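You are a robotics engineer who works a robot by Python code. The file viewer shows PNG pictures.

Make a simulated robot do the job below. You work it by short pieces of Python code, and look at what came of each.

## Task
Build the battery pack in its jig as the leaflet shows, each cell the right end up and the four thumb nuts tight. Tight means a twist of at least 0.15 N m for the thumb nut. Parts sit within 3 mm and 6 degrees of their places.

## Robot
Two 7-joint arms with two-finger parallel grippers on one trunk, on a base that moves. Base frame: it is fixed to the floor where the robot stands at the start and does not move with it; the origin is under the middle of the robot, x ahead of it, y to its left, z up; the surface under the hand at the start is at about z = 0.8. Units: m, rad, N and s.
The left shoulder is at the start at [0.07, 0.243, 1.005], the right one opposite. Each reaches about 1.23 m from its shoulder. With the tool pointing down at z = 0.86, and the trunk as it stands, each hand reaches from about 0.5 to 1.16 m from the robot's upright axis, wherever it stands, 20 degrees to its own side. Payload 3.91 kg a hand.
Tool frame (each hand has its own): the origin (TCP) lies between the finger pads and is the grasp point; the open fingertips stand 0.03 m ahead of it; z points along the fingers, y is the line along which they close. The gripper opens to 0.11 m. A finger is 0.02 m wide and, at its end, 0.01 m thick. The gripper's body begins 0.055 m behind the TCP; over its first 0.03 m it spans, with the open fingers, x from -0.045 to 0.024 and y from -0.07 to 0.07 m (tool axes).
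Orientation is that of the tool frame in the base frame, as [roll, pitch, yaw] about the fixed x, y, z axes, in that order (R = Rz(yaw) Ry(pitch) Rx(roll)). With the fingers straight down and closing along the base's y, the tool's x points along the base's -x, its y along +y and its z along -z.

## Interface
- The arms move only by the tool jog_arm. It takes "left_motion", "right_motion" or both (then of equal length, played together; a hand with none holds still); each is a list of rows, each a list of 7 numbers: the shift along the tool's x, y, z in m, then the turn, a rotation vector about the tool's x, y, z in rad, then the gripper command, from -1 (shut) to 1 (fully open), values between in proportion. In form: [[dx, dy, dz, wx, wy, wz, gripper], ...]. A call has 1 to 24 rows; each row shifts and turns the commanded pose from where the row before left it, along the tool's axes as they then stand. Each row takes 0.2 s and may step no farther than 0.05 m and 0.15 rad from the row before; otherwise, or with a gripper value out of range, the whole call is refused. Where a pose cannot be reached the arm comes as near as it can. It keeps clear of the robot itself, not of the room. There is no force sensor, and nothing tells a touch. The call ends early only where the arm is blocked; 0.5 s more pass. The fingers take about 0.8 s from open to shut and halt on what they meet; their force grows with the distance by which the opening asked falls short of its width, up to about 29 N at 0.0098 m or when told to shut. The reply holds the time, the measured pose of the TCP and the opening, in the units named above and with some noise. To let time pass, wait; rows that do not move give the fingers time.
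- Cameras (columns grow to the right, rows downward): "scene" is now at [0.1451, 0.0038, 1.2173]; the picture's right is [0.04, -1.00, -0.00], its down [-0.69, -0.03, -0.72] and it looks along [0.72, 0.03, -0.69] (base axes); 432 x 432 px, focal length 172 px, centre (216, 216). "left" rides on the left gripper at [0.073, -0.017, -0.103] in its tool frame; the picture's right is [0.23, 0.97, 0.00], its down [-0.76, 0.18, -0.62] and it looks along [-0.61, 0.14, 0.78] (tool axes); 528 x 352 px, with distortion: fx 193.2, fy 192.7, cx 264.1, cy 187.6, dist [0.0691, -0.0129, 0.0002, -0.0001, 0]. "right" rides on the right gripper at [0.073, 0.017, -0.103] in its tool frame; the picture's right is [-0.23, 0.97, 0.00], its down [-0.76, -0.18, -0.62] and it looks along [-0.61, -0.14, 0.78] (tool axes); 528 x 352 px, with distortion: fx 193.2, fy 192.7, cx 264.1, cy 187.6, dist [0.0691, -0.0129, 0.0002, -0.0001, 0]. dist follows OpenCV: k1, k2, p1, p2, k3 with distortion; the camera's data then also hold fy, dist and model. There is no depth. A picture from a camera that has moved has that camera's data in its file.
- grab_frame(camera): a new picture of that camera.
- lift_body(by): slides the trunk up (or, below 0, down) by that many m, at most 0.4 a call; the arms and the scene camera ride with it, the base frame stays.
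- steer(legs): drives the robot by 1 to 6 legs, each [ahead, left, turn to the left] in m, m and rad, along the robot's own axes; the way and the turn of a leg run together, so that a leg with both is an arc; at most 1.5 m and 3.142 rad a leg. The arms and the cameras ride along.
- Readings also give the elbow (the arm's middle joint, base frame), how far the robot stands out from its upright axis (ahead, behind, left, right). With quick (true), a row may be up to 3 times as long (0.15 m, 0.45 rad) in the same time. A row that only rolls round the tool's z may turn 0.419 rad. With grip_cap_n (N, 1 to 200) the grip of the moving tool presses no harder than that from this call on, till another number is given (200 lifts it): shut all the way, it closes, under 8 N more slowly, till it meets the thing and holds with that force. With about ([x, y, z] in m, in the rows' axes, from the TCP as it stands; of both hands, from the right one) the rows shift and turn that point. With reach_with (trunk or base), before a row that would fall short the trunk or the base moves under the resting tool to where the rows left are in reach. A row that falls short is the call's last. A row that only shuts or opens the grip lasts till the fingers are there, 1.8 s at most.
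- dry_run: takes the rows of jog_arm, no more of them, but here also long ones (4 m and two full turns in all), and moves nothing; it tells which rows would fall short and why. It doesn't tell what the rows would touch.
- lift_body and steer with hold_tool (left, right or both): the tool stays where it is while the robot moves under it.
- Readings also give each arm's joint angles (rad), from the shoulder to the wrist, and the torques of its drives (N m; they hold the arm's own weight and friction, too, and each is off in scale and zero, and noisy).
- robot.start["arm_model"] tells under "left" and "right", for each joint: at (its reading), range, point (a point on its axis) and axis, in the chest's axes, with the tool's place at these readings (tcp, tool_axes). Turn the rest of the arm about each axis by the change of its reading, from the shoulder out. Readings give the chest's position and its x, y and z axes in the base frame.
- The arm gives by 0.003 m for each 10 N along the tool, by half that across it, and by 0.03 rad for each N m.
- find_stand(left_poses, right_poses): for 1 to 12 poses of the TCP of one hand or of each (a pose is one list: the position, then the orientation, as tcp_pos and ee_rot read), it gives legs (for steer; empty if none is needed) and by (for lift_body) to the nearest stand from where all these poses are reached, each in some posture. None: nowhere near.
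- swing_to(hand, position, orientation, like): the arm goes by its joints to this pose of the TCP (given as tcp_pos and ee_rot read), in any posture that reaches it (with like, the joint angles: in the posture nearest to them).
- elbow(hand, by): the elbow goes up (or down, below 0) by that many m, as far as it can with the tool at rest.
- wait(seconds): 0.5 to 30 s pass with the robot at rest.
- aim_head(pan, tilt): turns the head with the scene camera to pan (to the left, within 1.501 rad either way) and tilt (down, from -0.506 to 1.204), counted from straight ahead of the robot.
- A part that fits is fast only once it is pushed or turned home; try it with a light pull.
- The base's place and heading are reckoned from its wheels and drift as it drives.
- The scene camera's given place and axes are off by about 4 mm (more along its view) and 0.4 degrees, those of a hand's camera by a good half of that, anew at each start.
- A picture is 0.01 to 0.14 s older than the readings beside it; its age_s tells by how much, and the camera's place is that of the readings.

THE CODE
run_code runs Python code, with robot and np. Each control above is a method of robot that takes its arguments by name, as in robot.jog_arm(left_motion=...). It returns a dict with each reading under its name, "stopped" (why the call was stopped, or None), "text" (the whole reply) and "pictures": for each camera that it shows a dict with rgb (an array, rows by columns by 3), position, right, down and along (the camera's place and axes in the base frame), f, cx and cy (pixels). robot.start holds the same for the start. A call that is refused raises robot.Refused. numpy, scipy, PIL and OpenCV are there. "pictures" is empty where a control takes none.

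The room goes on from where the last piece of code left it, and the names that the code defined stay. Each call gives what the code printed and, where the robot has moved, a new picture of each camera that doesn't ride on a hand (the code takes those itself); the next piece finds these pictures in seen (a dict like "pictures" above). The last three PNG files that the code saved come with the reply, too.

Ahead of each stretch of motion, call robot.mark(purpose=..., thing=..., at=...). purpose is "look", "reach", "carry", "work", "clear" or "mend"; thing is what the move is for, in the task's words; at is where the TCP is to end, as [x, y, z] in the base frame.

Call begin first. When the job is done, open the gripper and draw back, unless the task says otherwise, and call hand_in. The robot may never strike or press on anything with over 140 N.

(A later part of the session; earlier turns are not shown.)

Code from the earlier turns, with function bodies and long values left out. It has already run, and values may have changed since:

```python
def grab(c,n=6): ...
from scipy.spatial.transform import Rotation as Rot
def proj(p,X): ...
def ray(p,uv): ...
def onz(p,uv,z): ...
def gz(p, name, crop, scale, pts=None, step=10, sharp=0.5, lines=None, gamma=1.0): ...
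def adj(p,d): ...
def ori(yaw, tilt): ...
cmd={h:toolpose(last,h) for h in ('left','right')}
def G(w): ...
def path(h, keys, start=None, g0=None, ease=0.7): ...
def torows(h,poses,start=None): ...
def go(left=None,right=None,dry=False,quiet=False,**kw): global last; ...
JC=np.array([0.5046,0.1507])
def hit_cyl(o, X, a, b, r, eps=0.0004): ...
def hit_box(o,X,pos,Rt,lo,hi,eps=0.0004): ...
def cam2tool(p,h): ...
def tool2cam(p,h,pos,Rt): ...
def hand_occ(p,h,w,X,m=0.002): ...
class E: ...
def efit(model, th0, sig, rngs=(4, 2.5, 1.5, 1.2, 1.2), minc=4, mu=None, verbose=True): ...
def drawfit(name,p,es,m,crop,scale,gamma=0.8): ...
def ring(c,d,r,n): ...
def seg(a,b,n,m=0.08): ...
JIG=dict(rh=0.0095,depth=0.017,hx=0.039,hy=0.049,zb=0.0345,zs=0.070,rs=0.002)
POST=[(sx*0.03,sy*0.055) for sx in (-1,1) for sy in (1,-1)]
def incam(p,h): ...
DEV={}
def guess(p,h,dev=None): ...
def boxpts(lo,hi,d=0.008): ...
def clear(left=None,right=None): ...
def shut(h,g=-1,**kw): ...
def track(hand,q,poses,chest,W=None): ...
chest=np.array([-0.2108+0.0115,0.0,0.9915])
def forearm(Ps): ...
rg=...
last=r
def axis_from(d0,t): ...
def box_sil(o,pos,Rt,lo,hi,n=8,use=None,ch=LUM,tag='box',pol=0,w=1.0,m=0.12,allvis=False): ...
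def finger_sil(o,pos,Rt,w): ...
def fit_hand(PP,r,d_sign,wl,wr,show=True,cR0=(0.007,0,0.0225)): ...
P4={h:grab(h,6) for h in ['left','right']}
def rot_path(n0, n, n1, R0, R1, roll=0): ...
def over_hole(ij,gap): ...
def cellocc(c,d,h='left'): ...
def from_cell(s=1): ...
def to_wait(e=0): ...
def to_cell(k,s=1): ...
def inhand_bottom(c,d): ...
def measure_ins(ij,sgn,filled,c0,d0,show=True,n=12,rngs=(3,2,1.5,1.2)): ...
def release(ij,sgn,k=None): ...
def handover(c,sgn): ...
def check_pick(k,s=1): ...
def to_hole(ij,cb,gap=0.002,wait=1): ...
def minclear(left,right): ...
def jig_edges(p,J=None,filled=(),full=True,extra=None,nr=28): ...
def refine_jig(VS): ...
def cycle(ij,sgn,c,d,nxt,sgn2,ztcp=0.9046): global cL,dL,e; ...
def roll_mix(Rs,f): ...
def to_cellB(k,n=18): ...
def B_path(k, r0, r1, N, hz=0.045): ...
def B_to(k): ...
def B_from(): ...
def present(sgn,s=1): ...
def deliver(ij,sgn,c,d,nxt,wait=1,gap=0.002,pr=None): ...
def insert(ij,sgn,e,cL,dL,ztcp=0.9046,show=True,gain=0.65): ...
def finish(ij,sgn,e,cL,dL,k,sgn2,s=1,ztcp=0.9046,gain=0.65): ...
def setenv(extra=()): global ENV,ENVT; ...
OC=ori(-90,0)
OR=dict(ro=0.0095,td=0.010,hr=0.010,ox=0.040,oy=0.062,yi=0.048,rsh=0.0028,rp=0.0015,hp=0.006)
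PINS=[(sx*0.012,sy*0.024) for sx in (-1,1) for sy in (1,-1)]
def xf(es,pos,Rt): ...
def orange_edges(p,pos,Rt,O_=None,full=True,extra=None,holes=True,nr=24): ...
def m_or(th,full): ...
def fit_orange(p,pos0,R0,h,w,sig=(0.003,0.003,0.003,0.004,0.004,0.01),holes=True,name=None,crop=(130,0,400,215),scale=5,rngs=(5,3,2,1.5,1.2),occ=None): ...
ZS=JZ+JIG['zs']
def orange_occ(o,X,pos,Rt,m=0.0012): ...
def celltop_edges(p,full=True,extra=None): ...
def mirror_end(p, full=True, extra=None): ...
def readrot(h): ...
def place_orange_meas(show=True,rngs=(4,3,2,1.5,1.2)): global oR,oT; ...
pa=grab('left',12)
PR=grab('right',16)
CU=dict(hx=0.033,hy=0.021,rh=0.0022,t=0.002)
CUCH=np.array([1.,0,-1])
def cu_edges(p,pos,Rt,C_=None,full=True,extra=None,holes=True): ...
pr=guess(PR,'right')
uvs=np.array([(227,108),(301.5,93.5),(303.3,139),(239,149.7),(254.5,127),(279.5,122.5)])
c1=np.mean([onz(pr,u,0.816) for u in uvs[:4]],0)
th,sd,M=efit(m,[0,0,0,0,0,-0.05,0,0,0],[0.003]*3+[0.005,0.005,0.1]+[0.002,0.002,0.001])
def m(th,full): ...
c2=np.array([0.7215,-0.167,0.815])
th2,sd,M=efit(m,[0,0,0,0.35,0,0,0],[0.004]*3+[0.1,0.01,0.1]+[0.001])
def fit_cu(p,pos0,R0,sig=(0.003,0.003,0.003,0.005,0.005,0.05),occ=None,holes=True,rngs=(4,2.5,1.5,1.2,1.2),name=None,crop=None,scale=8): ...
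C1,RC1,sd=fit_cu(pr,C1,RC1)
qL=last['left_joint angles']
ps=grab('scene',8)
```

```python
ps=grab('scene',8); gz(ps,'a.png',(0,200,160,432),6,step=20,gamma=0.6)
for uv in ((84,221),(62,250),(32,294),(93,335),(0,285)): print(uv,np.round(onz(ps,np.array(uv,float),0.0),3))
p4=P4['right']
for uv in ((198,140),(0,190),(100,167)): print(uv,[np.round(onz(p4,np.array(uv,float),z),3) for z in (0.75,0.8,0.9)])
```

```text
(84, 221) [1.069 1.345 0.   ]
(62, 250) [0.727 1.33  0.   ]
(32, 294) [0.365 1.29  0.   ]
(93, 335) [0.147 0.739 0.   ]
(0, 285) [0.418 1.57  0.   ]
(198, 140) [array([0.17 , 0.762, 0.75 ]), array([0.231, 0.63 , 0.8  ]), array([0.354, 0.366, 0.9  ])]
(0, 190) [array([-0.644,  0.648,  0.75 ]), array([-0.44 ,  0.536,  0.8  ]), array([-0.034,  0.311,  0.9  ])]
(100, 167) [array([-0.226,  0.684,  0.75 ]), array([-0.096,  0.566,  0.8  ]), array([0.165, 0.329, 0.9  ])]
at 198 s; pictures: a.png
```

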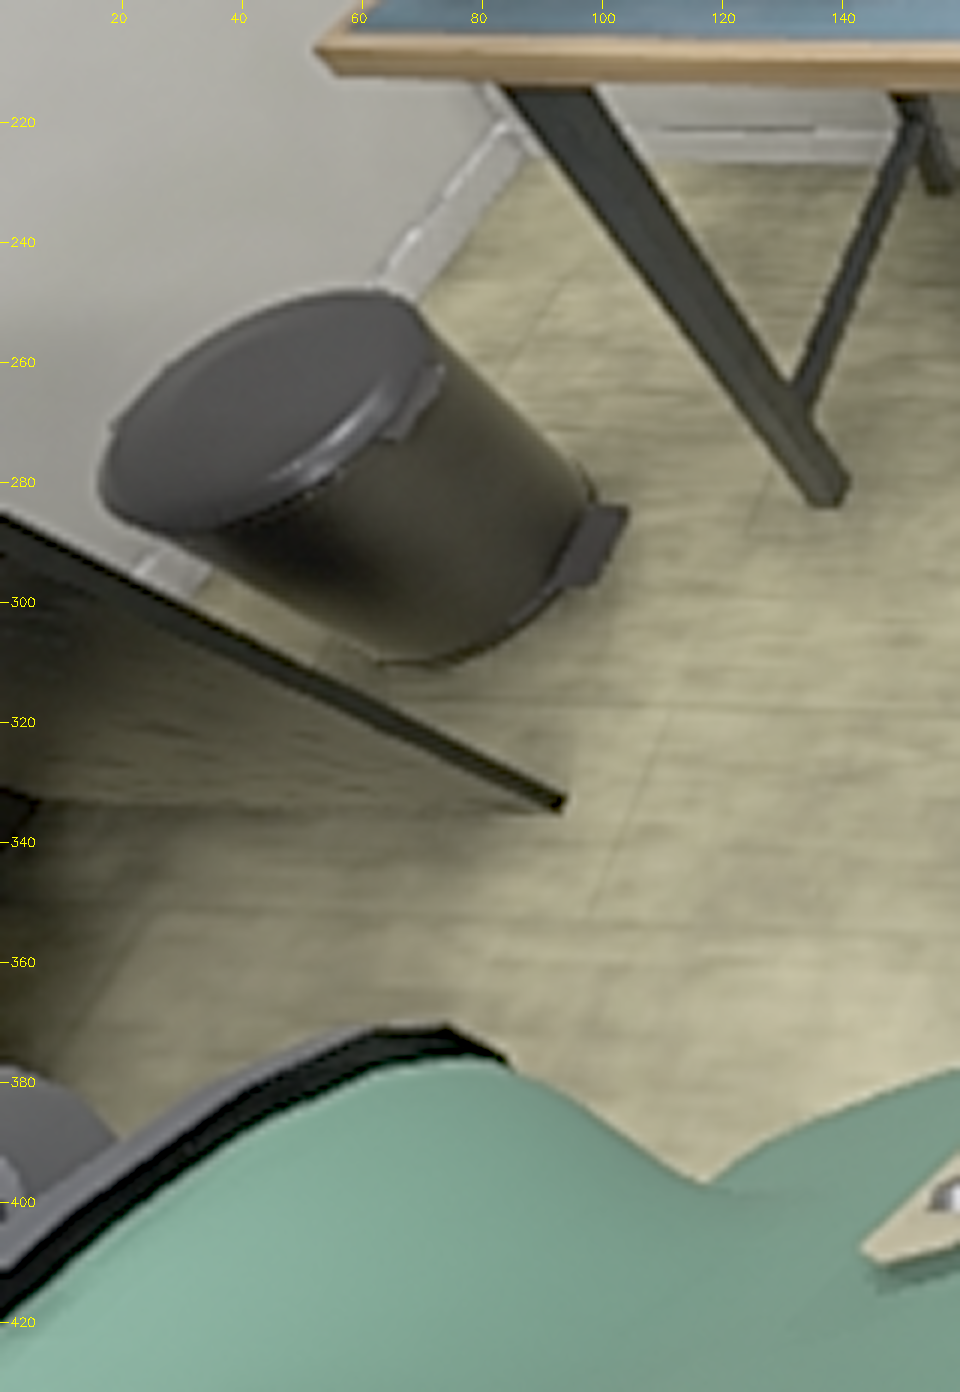

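```python
LPK=np.array([0.51,0.385,0.95]); RLK=ori(90,-66)
plL=path('left',[(3,cmd['left'][0]+[0,0,0.062],None,G(0.096)),(10,LPK,RLK,None)])
tr=track('left',qL,plL,chest); print(np.round(tr[-1][0],2),np.round(tr[-1][1][3],3))
pc=tool2cam(pa,'left',LPK,RLK); print(np.round([proj(pc,np.array([JC[0]+sx,JC[1]+sy,0.893])) for sx,sy in POST]).tolist())
RG1=RC1@OC; RG1=Rot.from_rotvec([0,0,-0.063]).as_matrix()@OC
tgt=C1+[0,0,0.0255]-DEV['right']
plR=path('right',[(5,None,None,None),(8,tgt+[0,0,0.006],RG1,None)])
tr=track('right',last['right_joint angles'],plR,chest); print('forearm',min(forearm(t[1]) for t in tr))
setenv([boxpts((0.465,0.088,0.86),(0.545,0.213,0.881))])
print(minclear(plL,plR))
for h,pl in (('left',plL),('right',plR)):
    a=np.array(torows(h,pl)); print(h,np.linalg.norm(a[:,:3],axis=1).max(),np.linalg.norm(a[:,3:6],axis=1).max())
robot.mark(purpose='clear',thing='orange cell holder',at=LPK.tolist())
shut('left',G(0.096))
assert last['left_grip_width']>0.09
go(left=plL[:4])
robot.mark(purpose='reach',thing='copper plate',at=tgt.tolist())
go(left=plL[4:],right=plR[4:])
PL=grab('left',12); gz(PL,'a.png',(190,0,340,140),9)
PR1=grab('right',12); pr=guess(PR1,'right')
C1b,RC1b,sd=fit_cu(pr,C1,RC1,occ=lambda X:hand_occ(pr,'right',0.078,X),rngs=(6,4,2.5,1.5,1.2),name='b.png',crop=(170,70,370,215),scale=7)
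print(C1b,Rot.from_matrix(RC1b).as_rotvec(),sd*1000)
```

```text
[ 1.36  1.27 -1.26  1.75  2.59 -1.21  1.9 ] [0.051 0.749 0.965]
[[291.0, 90.0], [294.0, 44.0], [248.0, 78.0], [257.0, 33.0]]
forearm 0.23608917978840863
{'Lbody': 68, 'Lfing': 7, 'Rbody': 45, 'Rfing': 11, 'LR': 168}
left 0.030841111161015285 0.13178087092958818
right 0.008156604136936871 0.008982421874999997
t198.7 left [0.5043 0.1528 0.8864] dev mm [ 1.2 -1.5  1.9] mrad [-5.  -3.6 -4.3] w 0.0964 q [ 1.72  0.78 -1.6   1.94  1.68 -1.6   2.72] tau [40.22 -3.87 20.29 -3.43  0.11 -0.03  0.04]
t200.0 left [0.5048 0.1655 0.949 ] dev mm [ 1.4 -0.2  1.9] mrad [ 1.2 -8.3 -4. ] w 0.0964 q [ 1.75  0.82 -1.52  1.93  1.77 -1.61  2.68] tau [39.59 -5.16 19.26 -3.05  0.06 -0.05  0.07]
t202.2 left [0.5121 0.3853 0.9495] dev mm [ 2.1  0.3 -0.5] mrad [-1.1 -3.5 -2.4] w 0.0964 q [ 1.35  1.28 -1.24  1.76  2.59 -1.2   1.88] tau [29.2   6.2  20.82 -0.63  0.96  0.21  0.11]
t202.2 right [ 0.7331 -0.0878  0.8452] dev mm [-0.6  1.9 -3.6] mrad [2.1 1.5 8.2] w 0.0774 q [ 1.94  0.33 -2.16  1.25 -1.08  1.26 -0.78] tau [59.51 -1.46 16.62 -7.72  0.2   0.44 -0.31]
  fit n 96 mad 0.28 {'chole': (28, -0.09, 0.35), 'cx-1': (14, 0.22, 0.22), 'cx1': (14, 0.23, 0.23), 'cy-1': (20, -0.15, 0.15), 'cy1': (20, -0.41, 0.41)}
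[ 0.7348 -0.0892  0.8157] [ 0.0067 -0.0004 -0.0663] [0.094  0.1915 0.3329 4.5228 4.6995 4.9163]
at 202 s; pictures: scene, a.png, b.png
```

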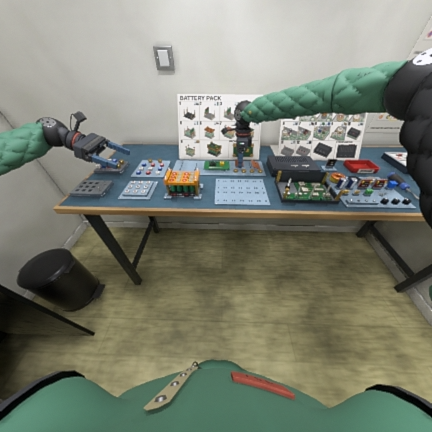

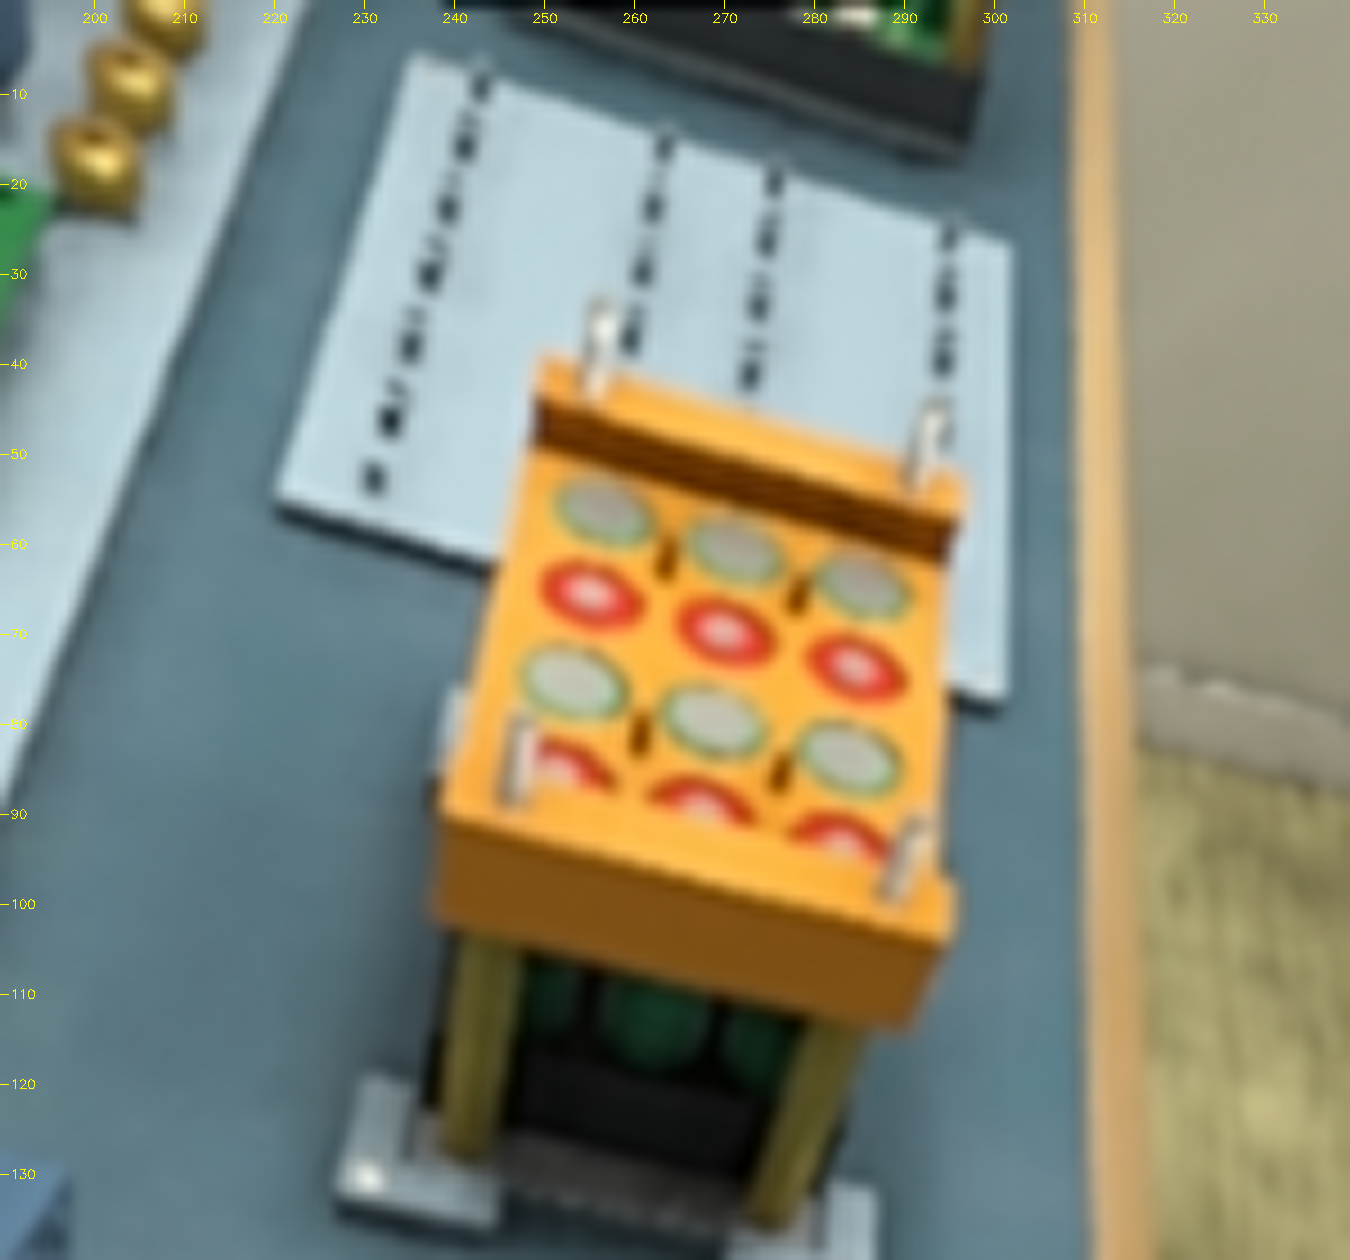

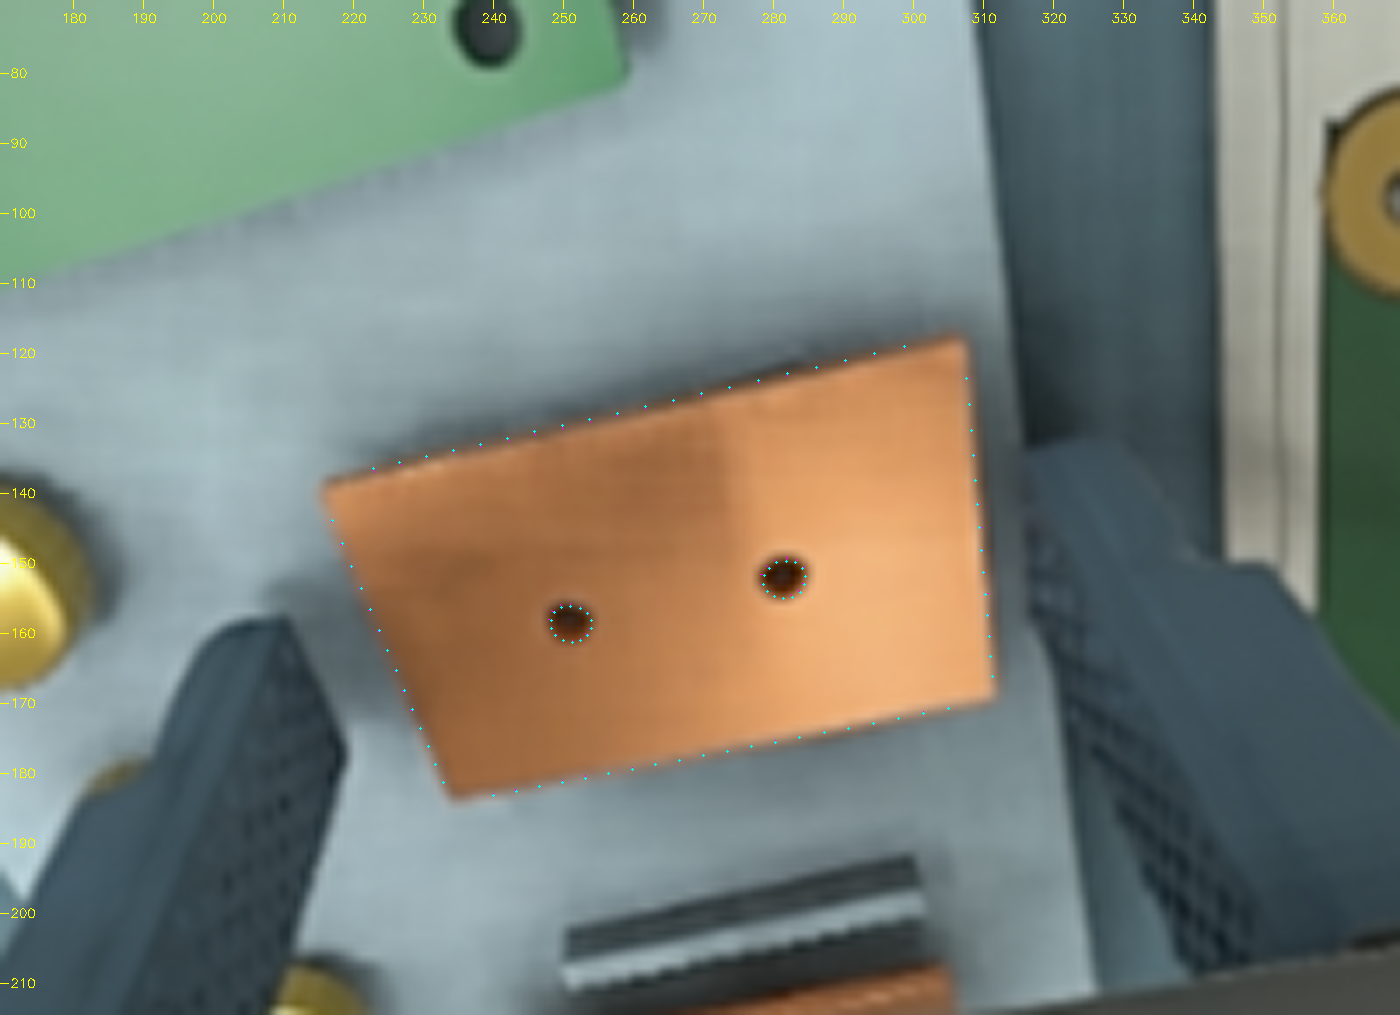

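```python
pt=incam(PR1,'right')
for uv,y in (((209.5,158),-0.0387),((218.7,177),-0.0387),((316.3,134.3),0.0387)):
    d=ray(pt,np.array(uv)); o=pt['position']
    for yy in (y,-y):
        s=(yy-o[1])/d[1]
        if s>0: print(uv,np.round((o+s*d)*1000,1))
L=[proj(pt,np.array([[0.01,s*0.0387,-0.02],[0.01,s*0.0387,0.03],[-0.01,s*0.0387,0.03],[-0.01,s*0.0387,-0.02]])) for s in (1,-1)]
gz(PR1,'a.png',(170,120,370,235),7,lines=L,gamma=0.6)
```

```text
(209.5, 158) [ 11.2 -38.7  25.4]
(218.7, 177) [ -6.8 -38.7  25.8]
(316.3, 134.3) [13.7 38.7 20.9]
at 202 s; pictures: a.png
```

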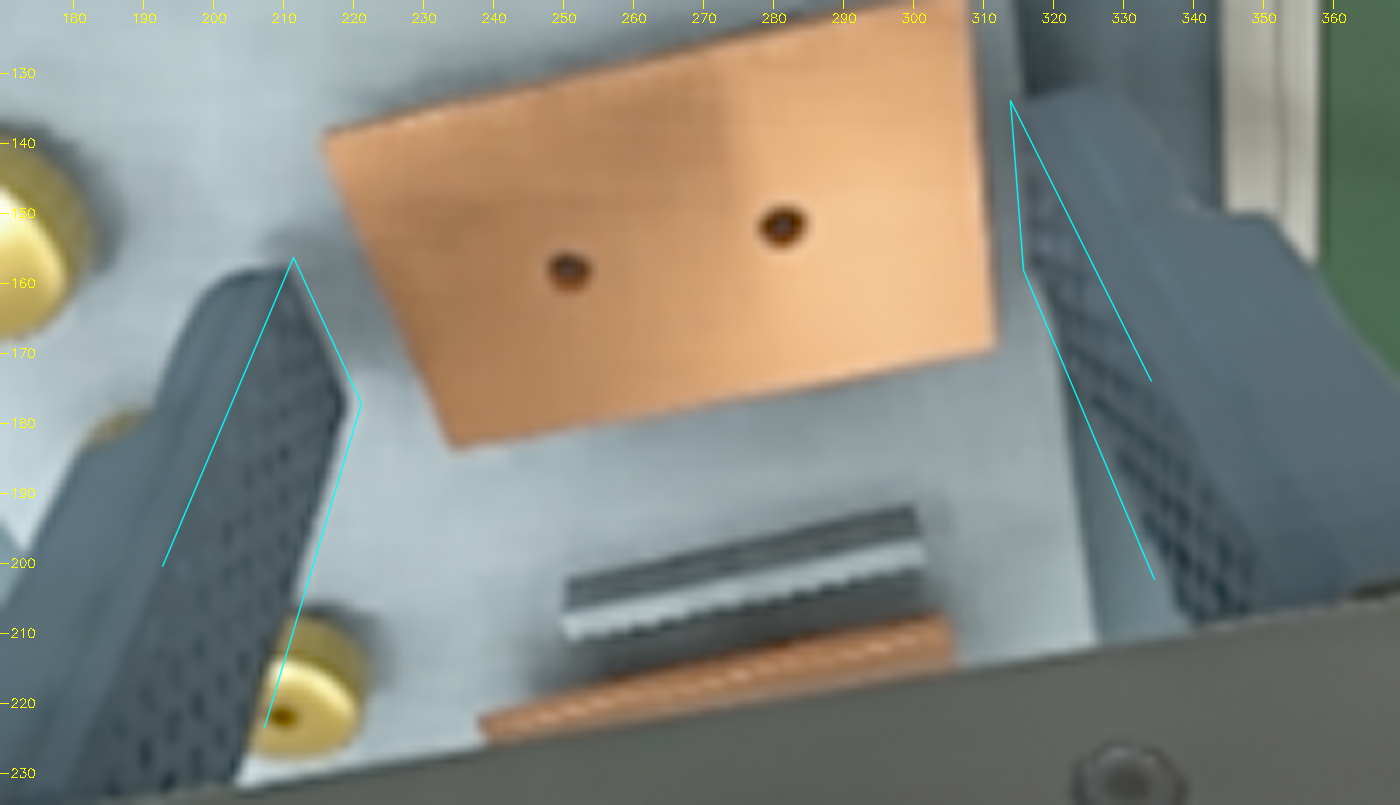

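```python
t=C1b+[0,0,0.025]-DEV['right']; d=t-cmd['right'][0]; print(d)
RG1=Rot.from_rotvec([0,0,-0.066]).as_matrix()@OC
robot.mark(purpose='reach',thing='copper plate',at=t.tolist())
go(right=[(2,cmd['right'][0]+d*[0.8,0.8,1],RG1,None)])
shut('right')
def cu_inhand(P_,T0,R0,name='a.png',w=0.066,rngs=(5,3,2,1.5,1.2),sig=(0.002,0.001,0.002,0.01,0.03,0.01)):
    pt=incam(P_,'right')
    T_,R_,sd=fit_cu(pt,T0,R0,sig=sig,occ=lambda X:hand_occ(pt,'right',w+0.002,X,0.001),rngs=rngs,name=name,crop=(190,90,340,210),scale=9)
    print('   in hand',np.round(T_*1000,2),'mrad',np.round(1000*Rot.from_matrix(OC@R_).as_rotvec(),1),'sd',np.round(sd*1000,2))
    return T_,R_
PA=grab('right',12); cT,cR=cu_inhand(PA,np.array([0,0,0.025]),OC.T)
```

```text
[ 0.0021  0.0006 -0.0057]
t202.9 right [ 0.7346 -0.0856  0.841 ] dev mm [-0.8  3.6 -2.1] mrad [ 2.1  1.5 11.2] w 0.0774 q [ 1.93  0.32 -2.16  1.25 -1.08  1.26 -0.78] tau [60.89 -2.02 16.94 -7.71  0.05  0.37 -0.27]
t203.9 right [ 0.7346 -0.0859  0.8411] dev mm [-0.8  3.3 -2. ] mrad [-0.4 -6.6  3.2] w 0.0655 q [ 1.93  0.32 -2.16  1.25 -1.08  1.25 -0.77] tau [60.81 -1.72 17.14 -7.52  0.17  0.51 -0.28]
  fit n 96 mad 0.16 {'chole': (28, 0.01, 0.47), 'cx-1': (14, 0.16, 0.21), 'cx1': (14, 0.08, 0.09), 'cy-1': (20, 0.03, 0.1), 'cy1': (20, -0.14, 0.14)}
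   in hand [-0.51 -0.01 24.26] mrad [36.3  2.1  1.6] sd [0.19 0.09 0.34 7.42 8.35 4.6 ]
at 204 s; pictures: scene, a.png
```

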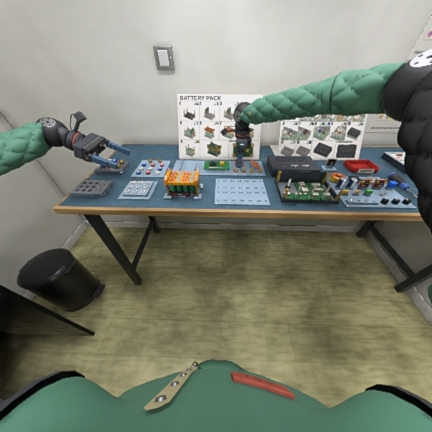

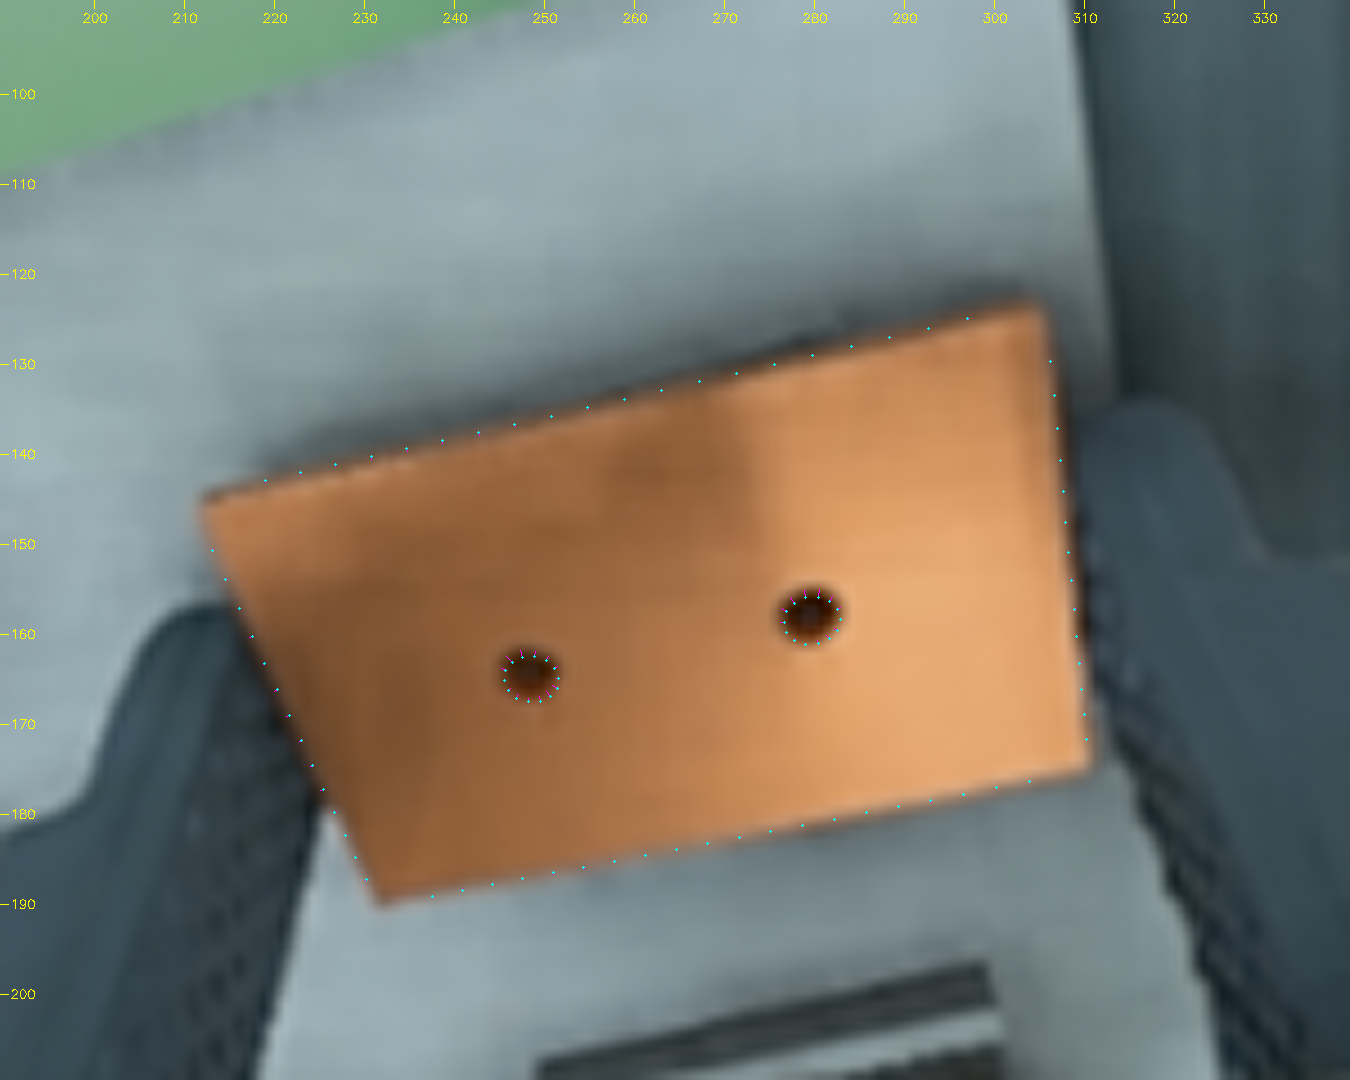

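```python
cams=[incam(PR,'right'),incam(PR1,'right'),incam(PA,'right')]
T0s=[];R0s=[]
for P_,pos_c,R_c in ((PR,np.array([0.729,-0.0949,0.8974])+DEV['right'],OC),(PR1,tgt+[0,0,0.006]+DEV['right'],Rot.from_rotvec([0,0,-0.063]).as_matrix()@OC)):
    T0s.append(R_c.T@((C1 if P_ is PR else C1b)-pos_c)); R0s.append(R_c.T@RC1)
T0s.append(cT);R0s.append(OC.T)
def m(th,full):
    C_=dict(CU,hx=CU['hx']+th[18],hy=CU['hy']+th[19],rh=CU['rh']+th[20],t=0.002+th[21])
    return [(cams[i],cu_edges(cams[i],T0s[i]+th[6*i:6*i+3],Rot.from_rotvec(th[6*i+3:6*i+6]).as_matrix()@R0s[i],C_,full)) for i in range(3)]
th,sd,M=efit(m,np.zeros(22),([0.003]*3+[0.005,0.005,0.02])*2+[0.003]*3+[0.01,0.03,0.01]+[0.0002,0.0005,0.0005,0.002])
print(th[18:]*1000,sd[18:]*1000)
for i in range(3): print((T0s[i]+th[6*i:6*i+3])*1000,1000*Rot.from_matrix(OC@Rot.from_rotvec(th[6*i+3:6*i+6]).as_matrix()@R0s[i]).as_rotvec())
CUf=dict(hx=CU['hx']+th[18],hy=CU['hy']+th[19],rh=CU['rh']+th[20],t=0.002+th[21])
```

```text
fit n 288 mad 0.09 {'chole': (84, -0.01, 0.1), 'cx-1': (42, -0.04, 0.1), 'cx1': (42, 0.03, 0.09), 'cy-1': (60, 0.0, 0.09), 'cy1': (60, 0.0, 0.06)}
[ 0.0843  0.104   0.0738 -1.2863] [0.1378 0.1447 0.0584 0.4867]
[ 5.585   4.7515 79.8052] [  1.9413  -1.3104 -61.8379]
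[ 1.3289  2.0857 30.2793] [ 2.0346 -1.7698 -1.1179]
[ 0.0598 -0.0483 24.2256] [ 8.066  -0.0976  3.1781]
at 204 s; pictures: none, as the robot has not moved
```

```python
CU.update(CUf); cT=T0s[2]+th[12:15]; cR=Rot.from_rotvec(th[15:18]).as_matrix()@R0s[2]
HO=np.array([JC[0]-0.0002,JC[1]-0.0004,0.8719])
slot=HO+[0,-0.024,0]
hov=slot+[0,0,0.006+0.003+0.0242+0.008]-DEV['right']; print(hov)
s0=cmd['right'][0]
keys=[(2,s0+[0,0,0.025],None,None),(3,s0+[-0.04,0.035,0.085],None,None),(5,hov+[0.018,-0.016,0.036],OC,None),(2,hov+[0,0,0.024],None,None),(2,hov,None,None)]
pl=path('right',keys); tr=track('right',last['right_joint angles'],pl,chest)
print('forearm',min(forearm(t[1]) for t in tr),np.round(tr[-1][0],2),np.round(tr[-1][1][3],3)); clear(None,pl)
a=np.array(torows('right',pl)); print(np.round(np.linalg.norm(a[:,:3],axis=1),3))
print(np.round([x[0] for x in pl],3))
```

```text
[0.5054 0.1264 0.9155]
forearm 0.23592638483283562 [ 2.13  0.18 -2.06  1.68 -1.01  1.2  -0.33] [ 0.322 -0.31   1.269]
 Lbody [238 238 238 238 238 238 238 238 238 238 238 238 238 238]
 Lfing [153 153 153 153 153 153 153 153 153 153 153 153 153 153]
 Rbody [ 46  55  73  98 122 140 113 104 107 109 105  97  84  73]
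 Rfing [16 31 51 74 91 97 96 48 22 24 23 23 13  2]
   L-R [380 380 371 355 337 302 258 216 185 164 153 145 139 135]
[0.01  0.015 0.023 0.03  0.028 0.041 0.053 0.057 0.051 0.037 0.016 0.012 0.013 0.011]
[[ 0.735 -0.089  0.853]
 [ 0.735 -0.089  0.868]
 [ 0.727 -0.082  0.888]
 [ 0.712 -0.069  0.911]
 [ 0.695 -0.054  0.928]
 [ 0.666 -0.026  0.935]
 [ 0.627  0.01   0.941]
 [ 0.587  0.05   0.946]
 [ 0.55   0.085  0.949]
 [ 0.523  0.11   0.952]
 [ 0.512  0.12   0.947]
 [ 0.505  0.126  0.94 ]
 [ 0.505  0.126  0.926]
 [ 0.505  0.126  0.916]]
at 204 s; pictures: none, as the robot has not moved
```

```python
keys=[(2,s0+[0,0,0.025],None,None),(3,s0+[-0.04,0.035,0.085],None,None),(6,hov+[0.018,-0.016,0.036],OC,None),(2,hov+[0,0,0.024],None,None),(2,hov,None,None)]
pl=path('right',keys); print(np.linalg.norm(np.array(torows('right',pl))[:,:3],axis=1).max())
robot.mark(purpose='carry',thing='copper plate',at=(hov-[0,0,0.013]).tolist())
go(right=pl)
PB=grab('right',12); cT,cR=cu_inhand(PB,cT,cR,name='a.png',rngs=(3,2,1.5,1.2),sig=(0.001,0.001,0.001,0.01,0.01,0.01))
p0=guess(PB,'right')
es=orange_edges(p0,HO,np.eye(3),holes='rim')
gz(PB,'b.png',(170,20,370,215),7,pts=proj(p0,np.concatenate([e.X[e.vis] for e in es]))[::3])
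```

```text
0.046328654453281104
t207.3 right [0.5043 0.1291 0.9137] dev mm [-1.1  2.7 -1.8] mrad [ 1.  -1.6  4.2] w 0.0655 q [ 2.13  0.18 -2.07  1.69 -1.03  1.17 -0.32] tau [51.3   3.83 17.67 -8.46  0.22  0.41 -0.37]
  fit n 79 mad 0.19 {'chole': (28, -0.04, 0.1), 'cx-1': (13, -0.17, 0.18), 'cx1': (13, -0.07, 0.2), 'cy-1': (7, -0.31, 0.36), 'cy1': (18, 0.58, 0.58)}
   in hand [ 0.18 -0.07 24.18] mrad [ 2.8 -1.4  4.8] sd [0.22 0.1  0.35 8.   8.39 5.79]
at 207 s; pictures: scene, a.png, b.png
```

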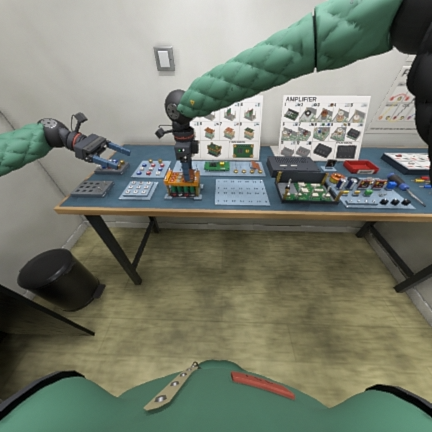

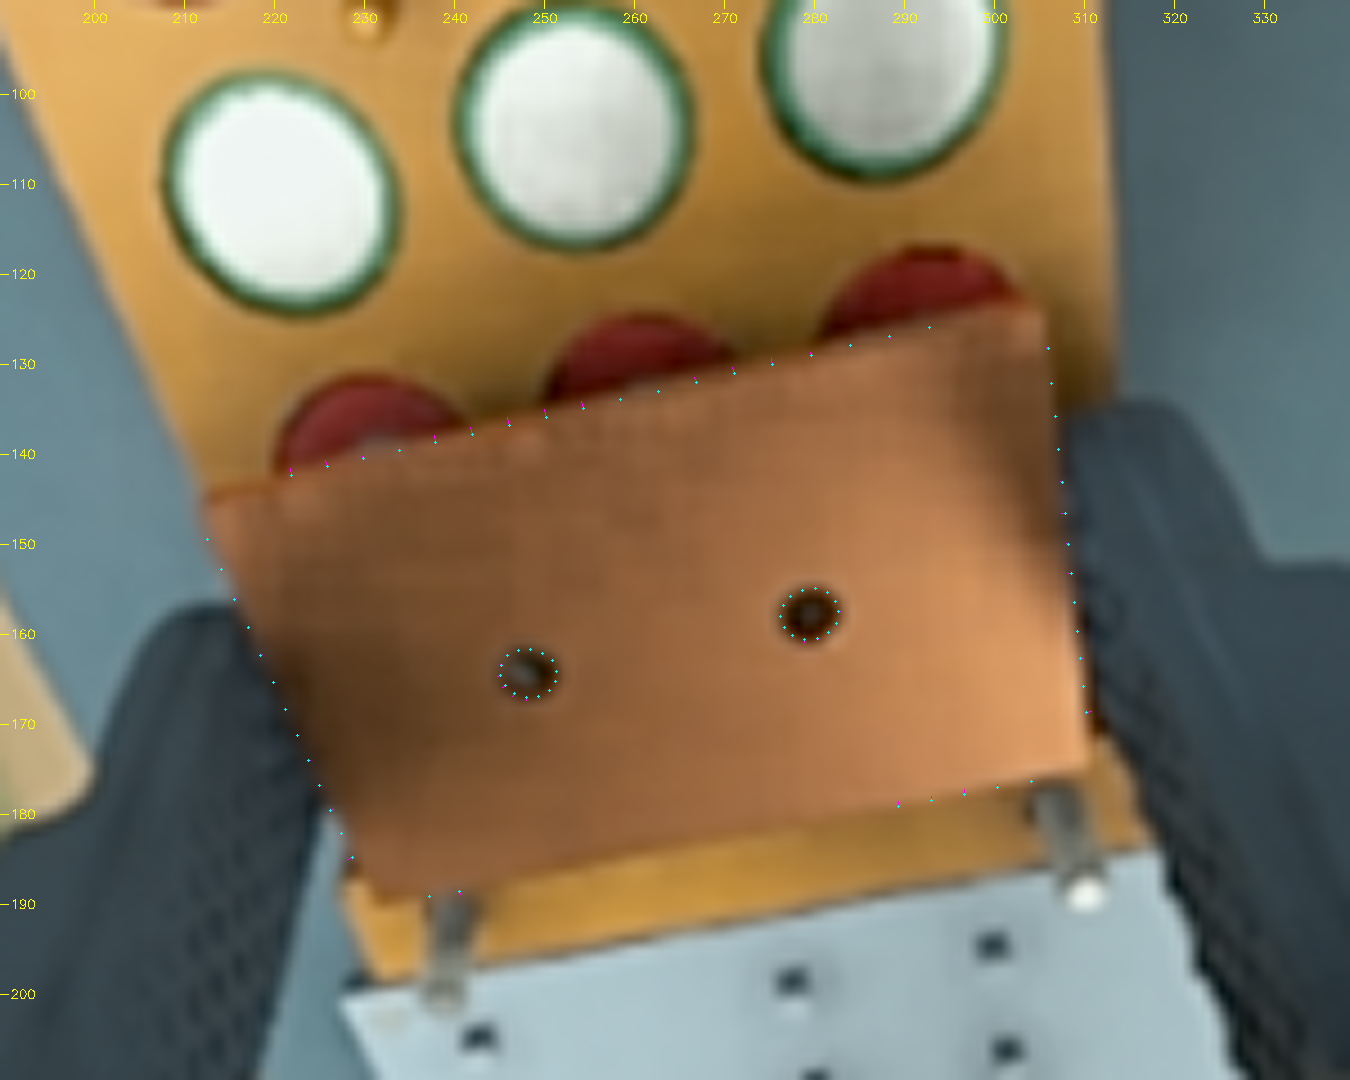

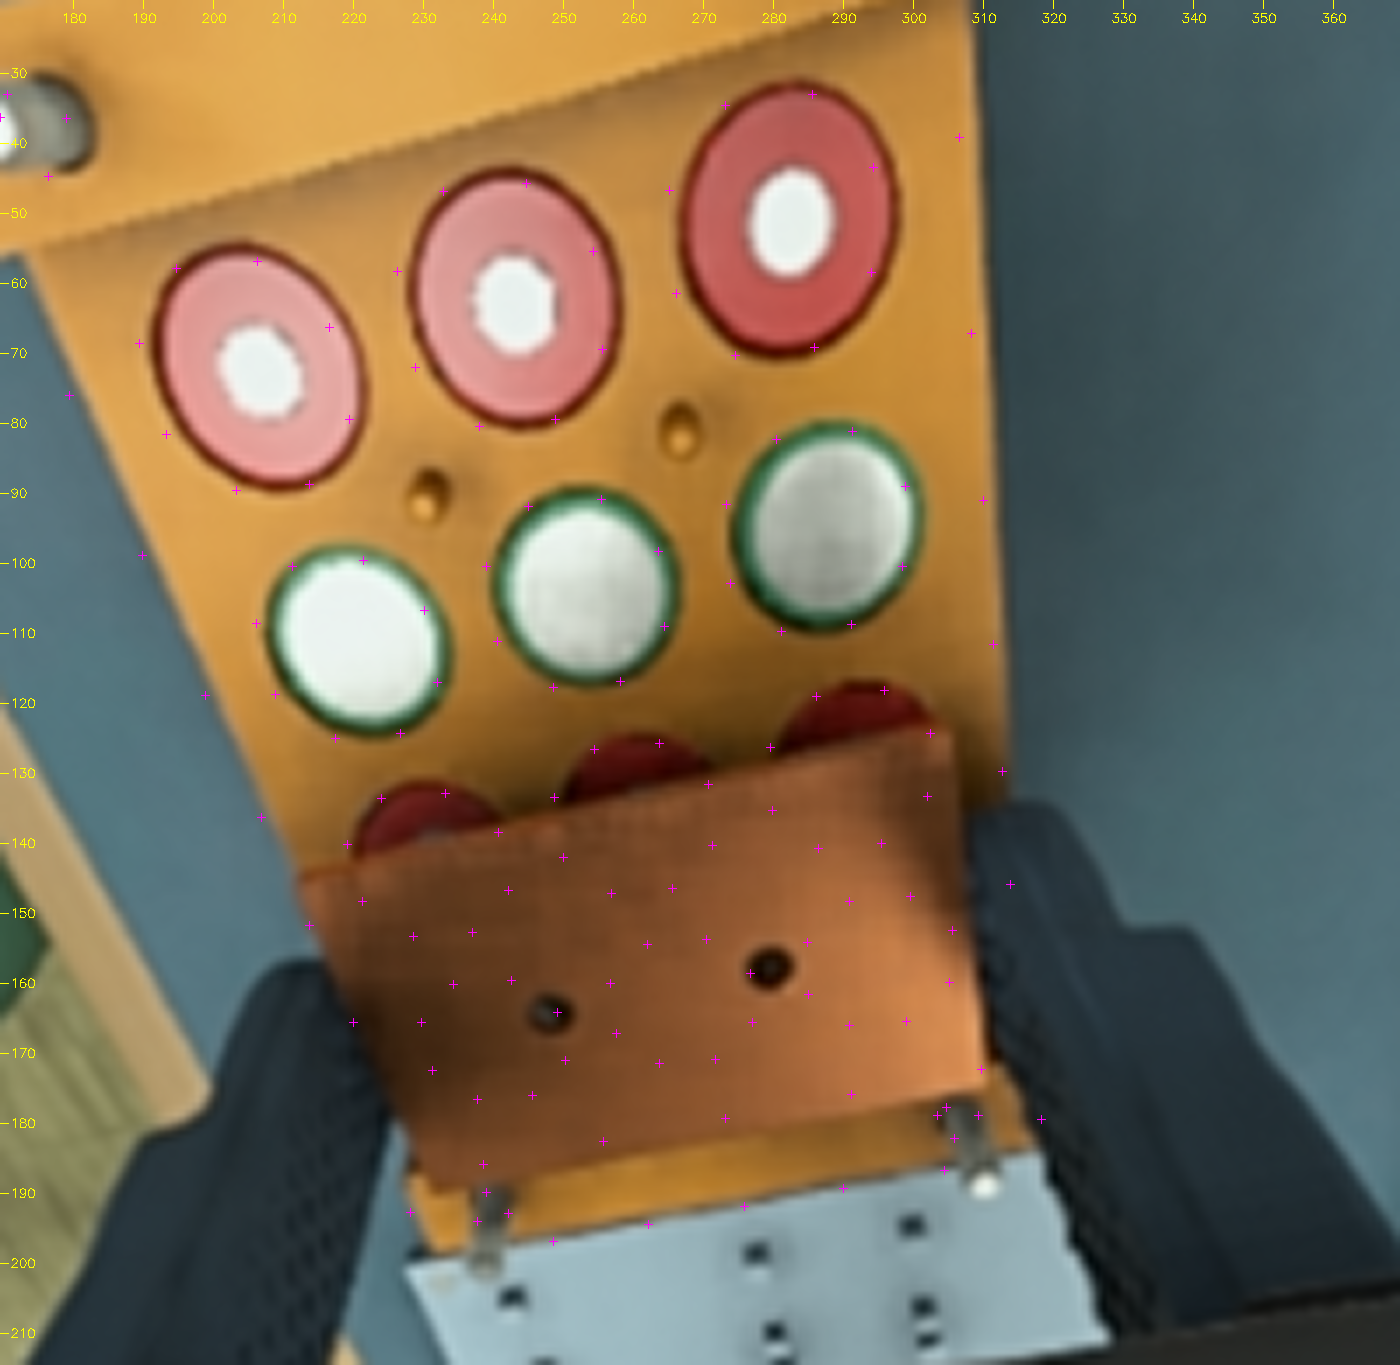

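```python
cT=T0s[2]+th[12:15]; cR=Rot.from_rotvec(th[15:18]).as_matrix()@R0s[2]
placed_cu=[]
def cu_occ(o,X,pos,Rt,m=0.0015): return hit_box(o,X,pos,Rt,(-0.033-m,-0.021-m,-0.003-m),(0.033+m,0.021+m,0.0005))
def tips_edges(p,full,oc,w=0.7):
    es=[]
    for sx,sy in POST:
        X,T,O=ring(np.array([JC[0]+sx,JC[1]+sy,ZS]),np.array([0,0,1.]),JIG['rtip'],10); es.append(E(X,T,-O,np.array([0,0.3,0.7]),tag='tip',w=w))
    if full:
        for e in es: e.vis=e.vis&~oc(e.X)
    return es
def place_cu_meas(slot,rngs=(5,4,3,2,1.5,1.2),name='b.png',P_=None,crop=(150,0,340,215)):
    P_=P_ or grab('right',12); p0=guess(P_,'right')
    def m(th,full):
        p=adj(p0,th);pos,Rt=cam2tool(p,'right');o=p['position']
        def oc(X):
            h=hand_occ(p,'right',0.068,X)|cu_occ(o,X,pos+Rt@cT,Rt@cR)
            for c in placed_cu: h|=cu_occ(o,X,c,np.eye(3))
            return h
        def oc2(X):
            h=oc(X)
            for sx,sy in POST: h|=hit_cyl(o,X,np.array([JC[0]+sx,JC[1]+sy,0.87]),np.array([JC[0]+sx,JC[1]+sy,ZS+0.001]),0.0036)
            return h
        es=[e for e in orange_edges(p,HO,np.eye(3),dict(OR,ro=OR['ro']+th[6]),full=full,extra=oc2,holes='rim') if e.tag not in('osh','obot')]
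        for e in es:
            if e.tag=='orim': e.ch=np.broadcast_to(np.array([0.5,0.8,-0.8]),e.ch.shape)
        return [(p,es+tips_edges(p,full,oc,0.4))]
    th,sd,M=efit(m,np.zeros(7),[0.003]*3+[0.004]*3+[0.0005],rngs=rngs)
    p,es=m(th,True)[0];pos,Rt=cam2tool(p,'right');DEV['right']=pos-cmd['right'][0]
    if name: drawfit(name,p,es,M[0],crop,7)
    pc,Rc=pos+Rt@cT,Rt@cR; e=pc-Rc[:,2]*0.003-slot; rv=Rot.from_matrix(Rc).as_rotvec()
    print('   dev',np.round(DEV['right']*1000,2),'tool mrad',np.round(1000*Rot.from_matrix(Rt@cmd['right'][1].T).as_rotvec(),1),'sd',np.round(sd*1000,2),'dro',th[6]*1000); print('   plate bottom - slot',np.round(e*1000,2),'mrad',np.round(rv*1000,1))
    return e,rv,p
e,rv,p=place_cu_meas(slot,P_=PB)
L=[]
for a,b in PINS:
    for z in (0,0.006):
        X,T,O=ring(HO+[a,b,z],np.array([0,0,1.]),0.0015,16); q=proj(p,X); L.append(np.vstack([q,q[:1]]))
gz(PB,'a.png',(220,70,280,100),20,lines=L)
```

```text
Traceback (most recent call last):
  File "code91", line 27, in place_cu_meas
    th,sd,M=efit(m,np.zeros(7),[0.003]*3+[0.004]*3+[0.0005],rngs=rngs)
            ~~~~^^^^^^^^^^^^^^^^^^^^^^^^^^^^^^^^^^^^^^^^^^^^^^^^^^^^^^
  File "code16", line 59, in efit
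    for p,es in model(th,True):
                ~~~~~^^^^^^^^^
  File "code91", line 14, in m
    p=adj(p0,th);pos,Rt=cam2tool(p,'right');o=p['position']
  File "code5", line 3, in adj
    q=dict(p); M=Rot.from_rotvec(d[3:]).as_matrix()
                 ~~~~~~~~~~~~~~~^^^^^^^
ValueError: Expected `rot_vec` to have shape (3,) or (N, 3), got (4,)
at 207 s; pictures: none, as the robot has not moved
```

```python
_adj=adj
def adj(p,d): return _adj(p,np.asarray(d)[:6])
e,rv,p=place_cu_meas(slot,P_=PB)
L=[]
for a,b in PINS:
    for z in (0,0.006):
        X,T,O=ring(HO+[a,b,z],np.array([0,0,1.]),0.0015,16); q=proj(p,X); L.append(np.vstack([q,q[:1]]))
gz(PB,'a.png',(220,70,280,100),20,lines=L)
```

```text
fit n 236 mad 0.12 {'orim': (165, 0.01, 0.08), 'osil': (51, 0.12, 0.31), 'tip': (20, -0.57, 0.88)}
   dev [-1.92  0.06 -1.7 ] tool mrad [-5.1  0.5  6.7] sd [0.5  0.4  0.22 2.8  3.36 1.39 0.03] dro 0.32995158551630593
   plate bottom - slot [-0.98  0.1  14.67] mrad [2.9 0.4 9.9]
at 207 s; pictures: b.png, a.png
```

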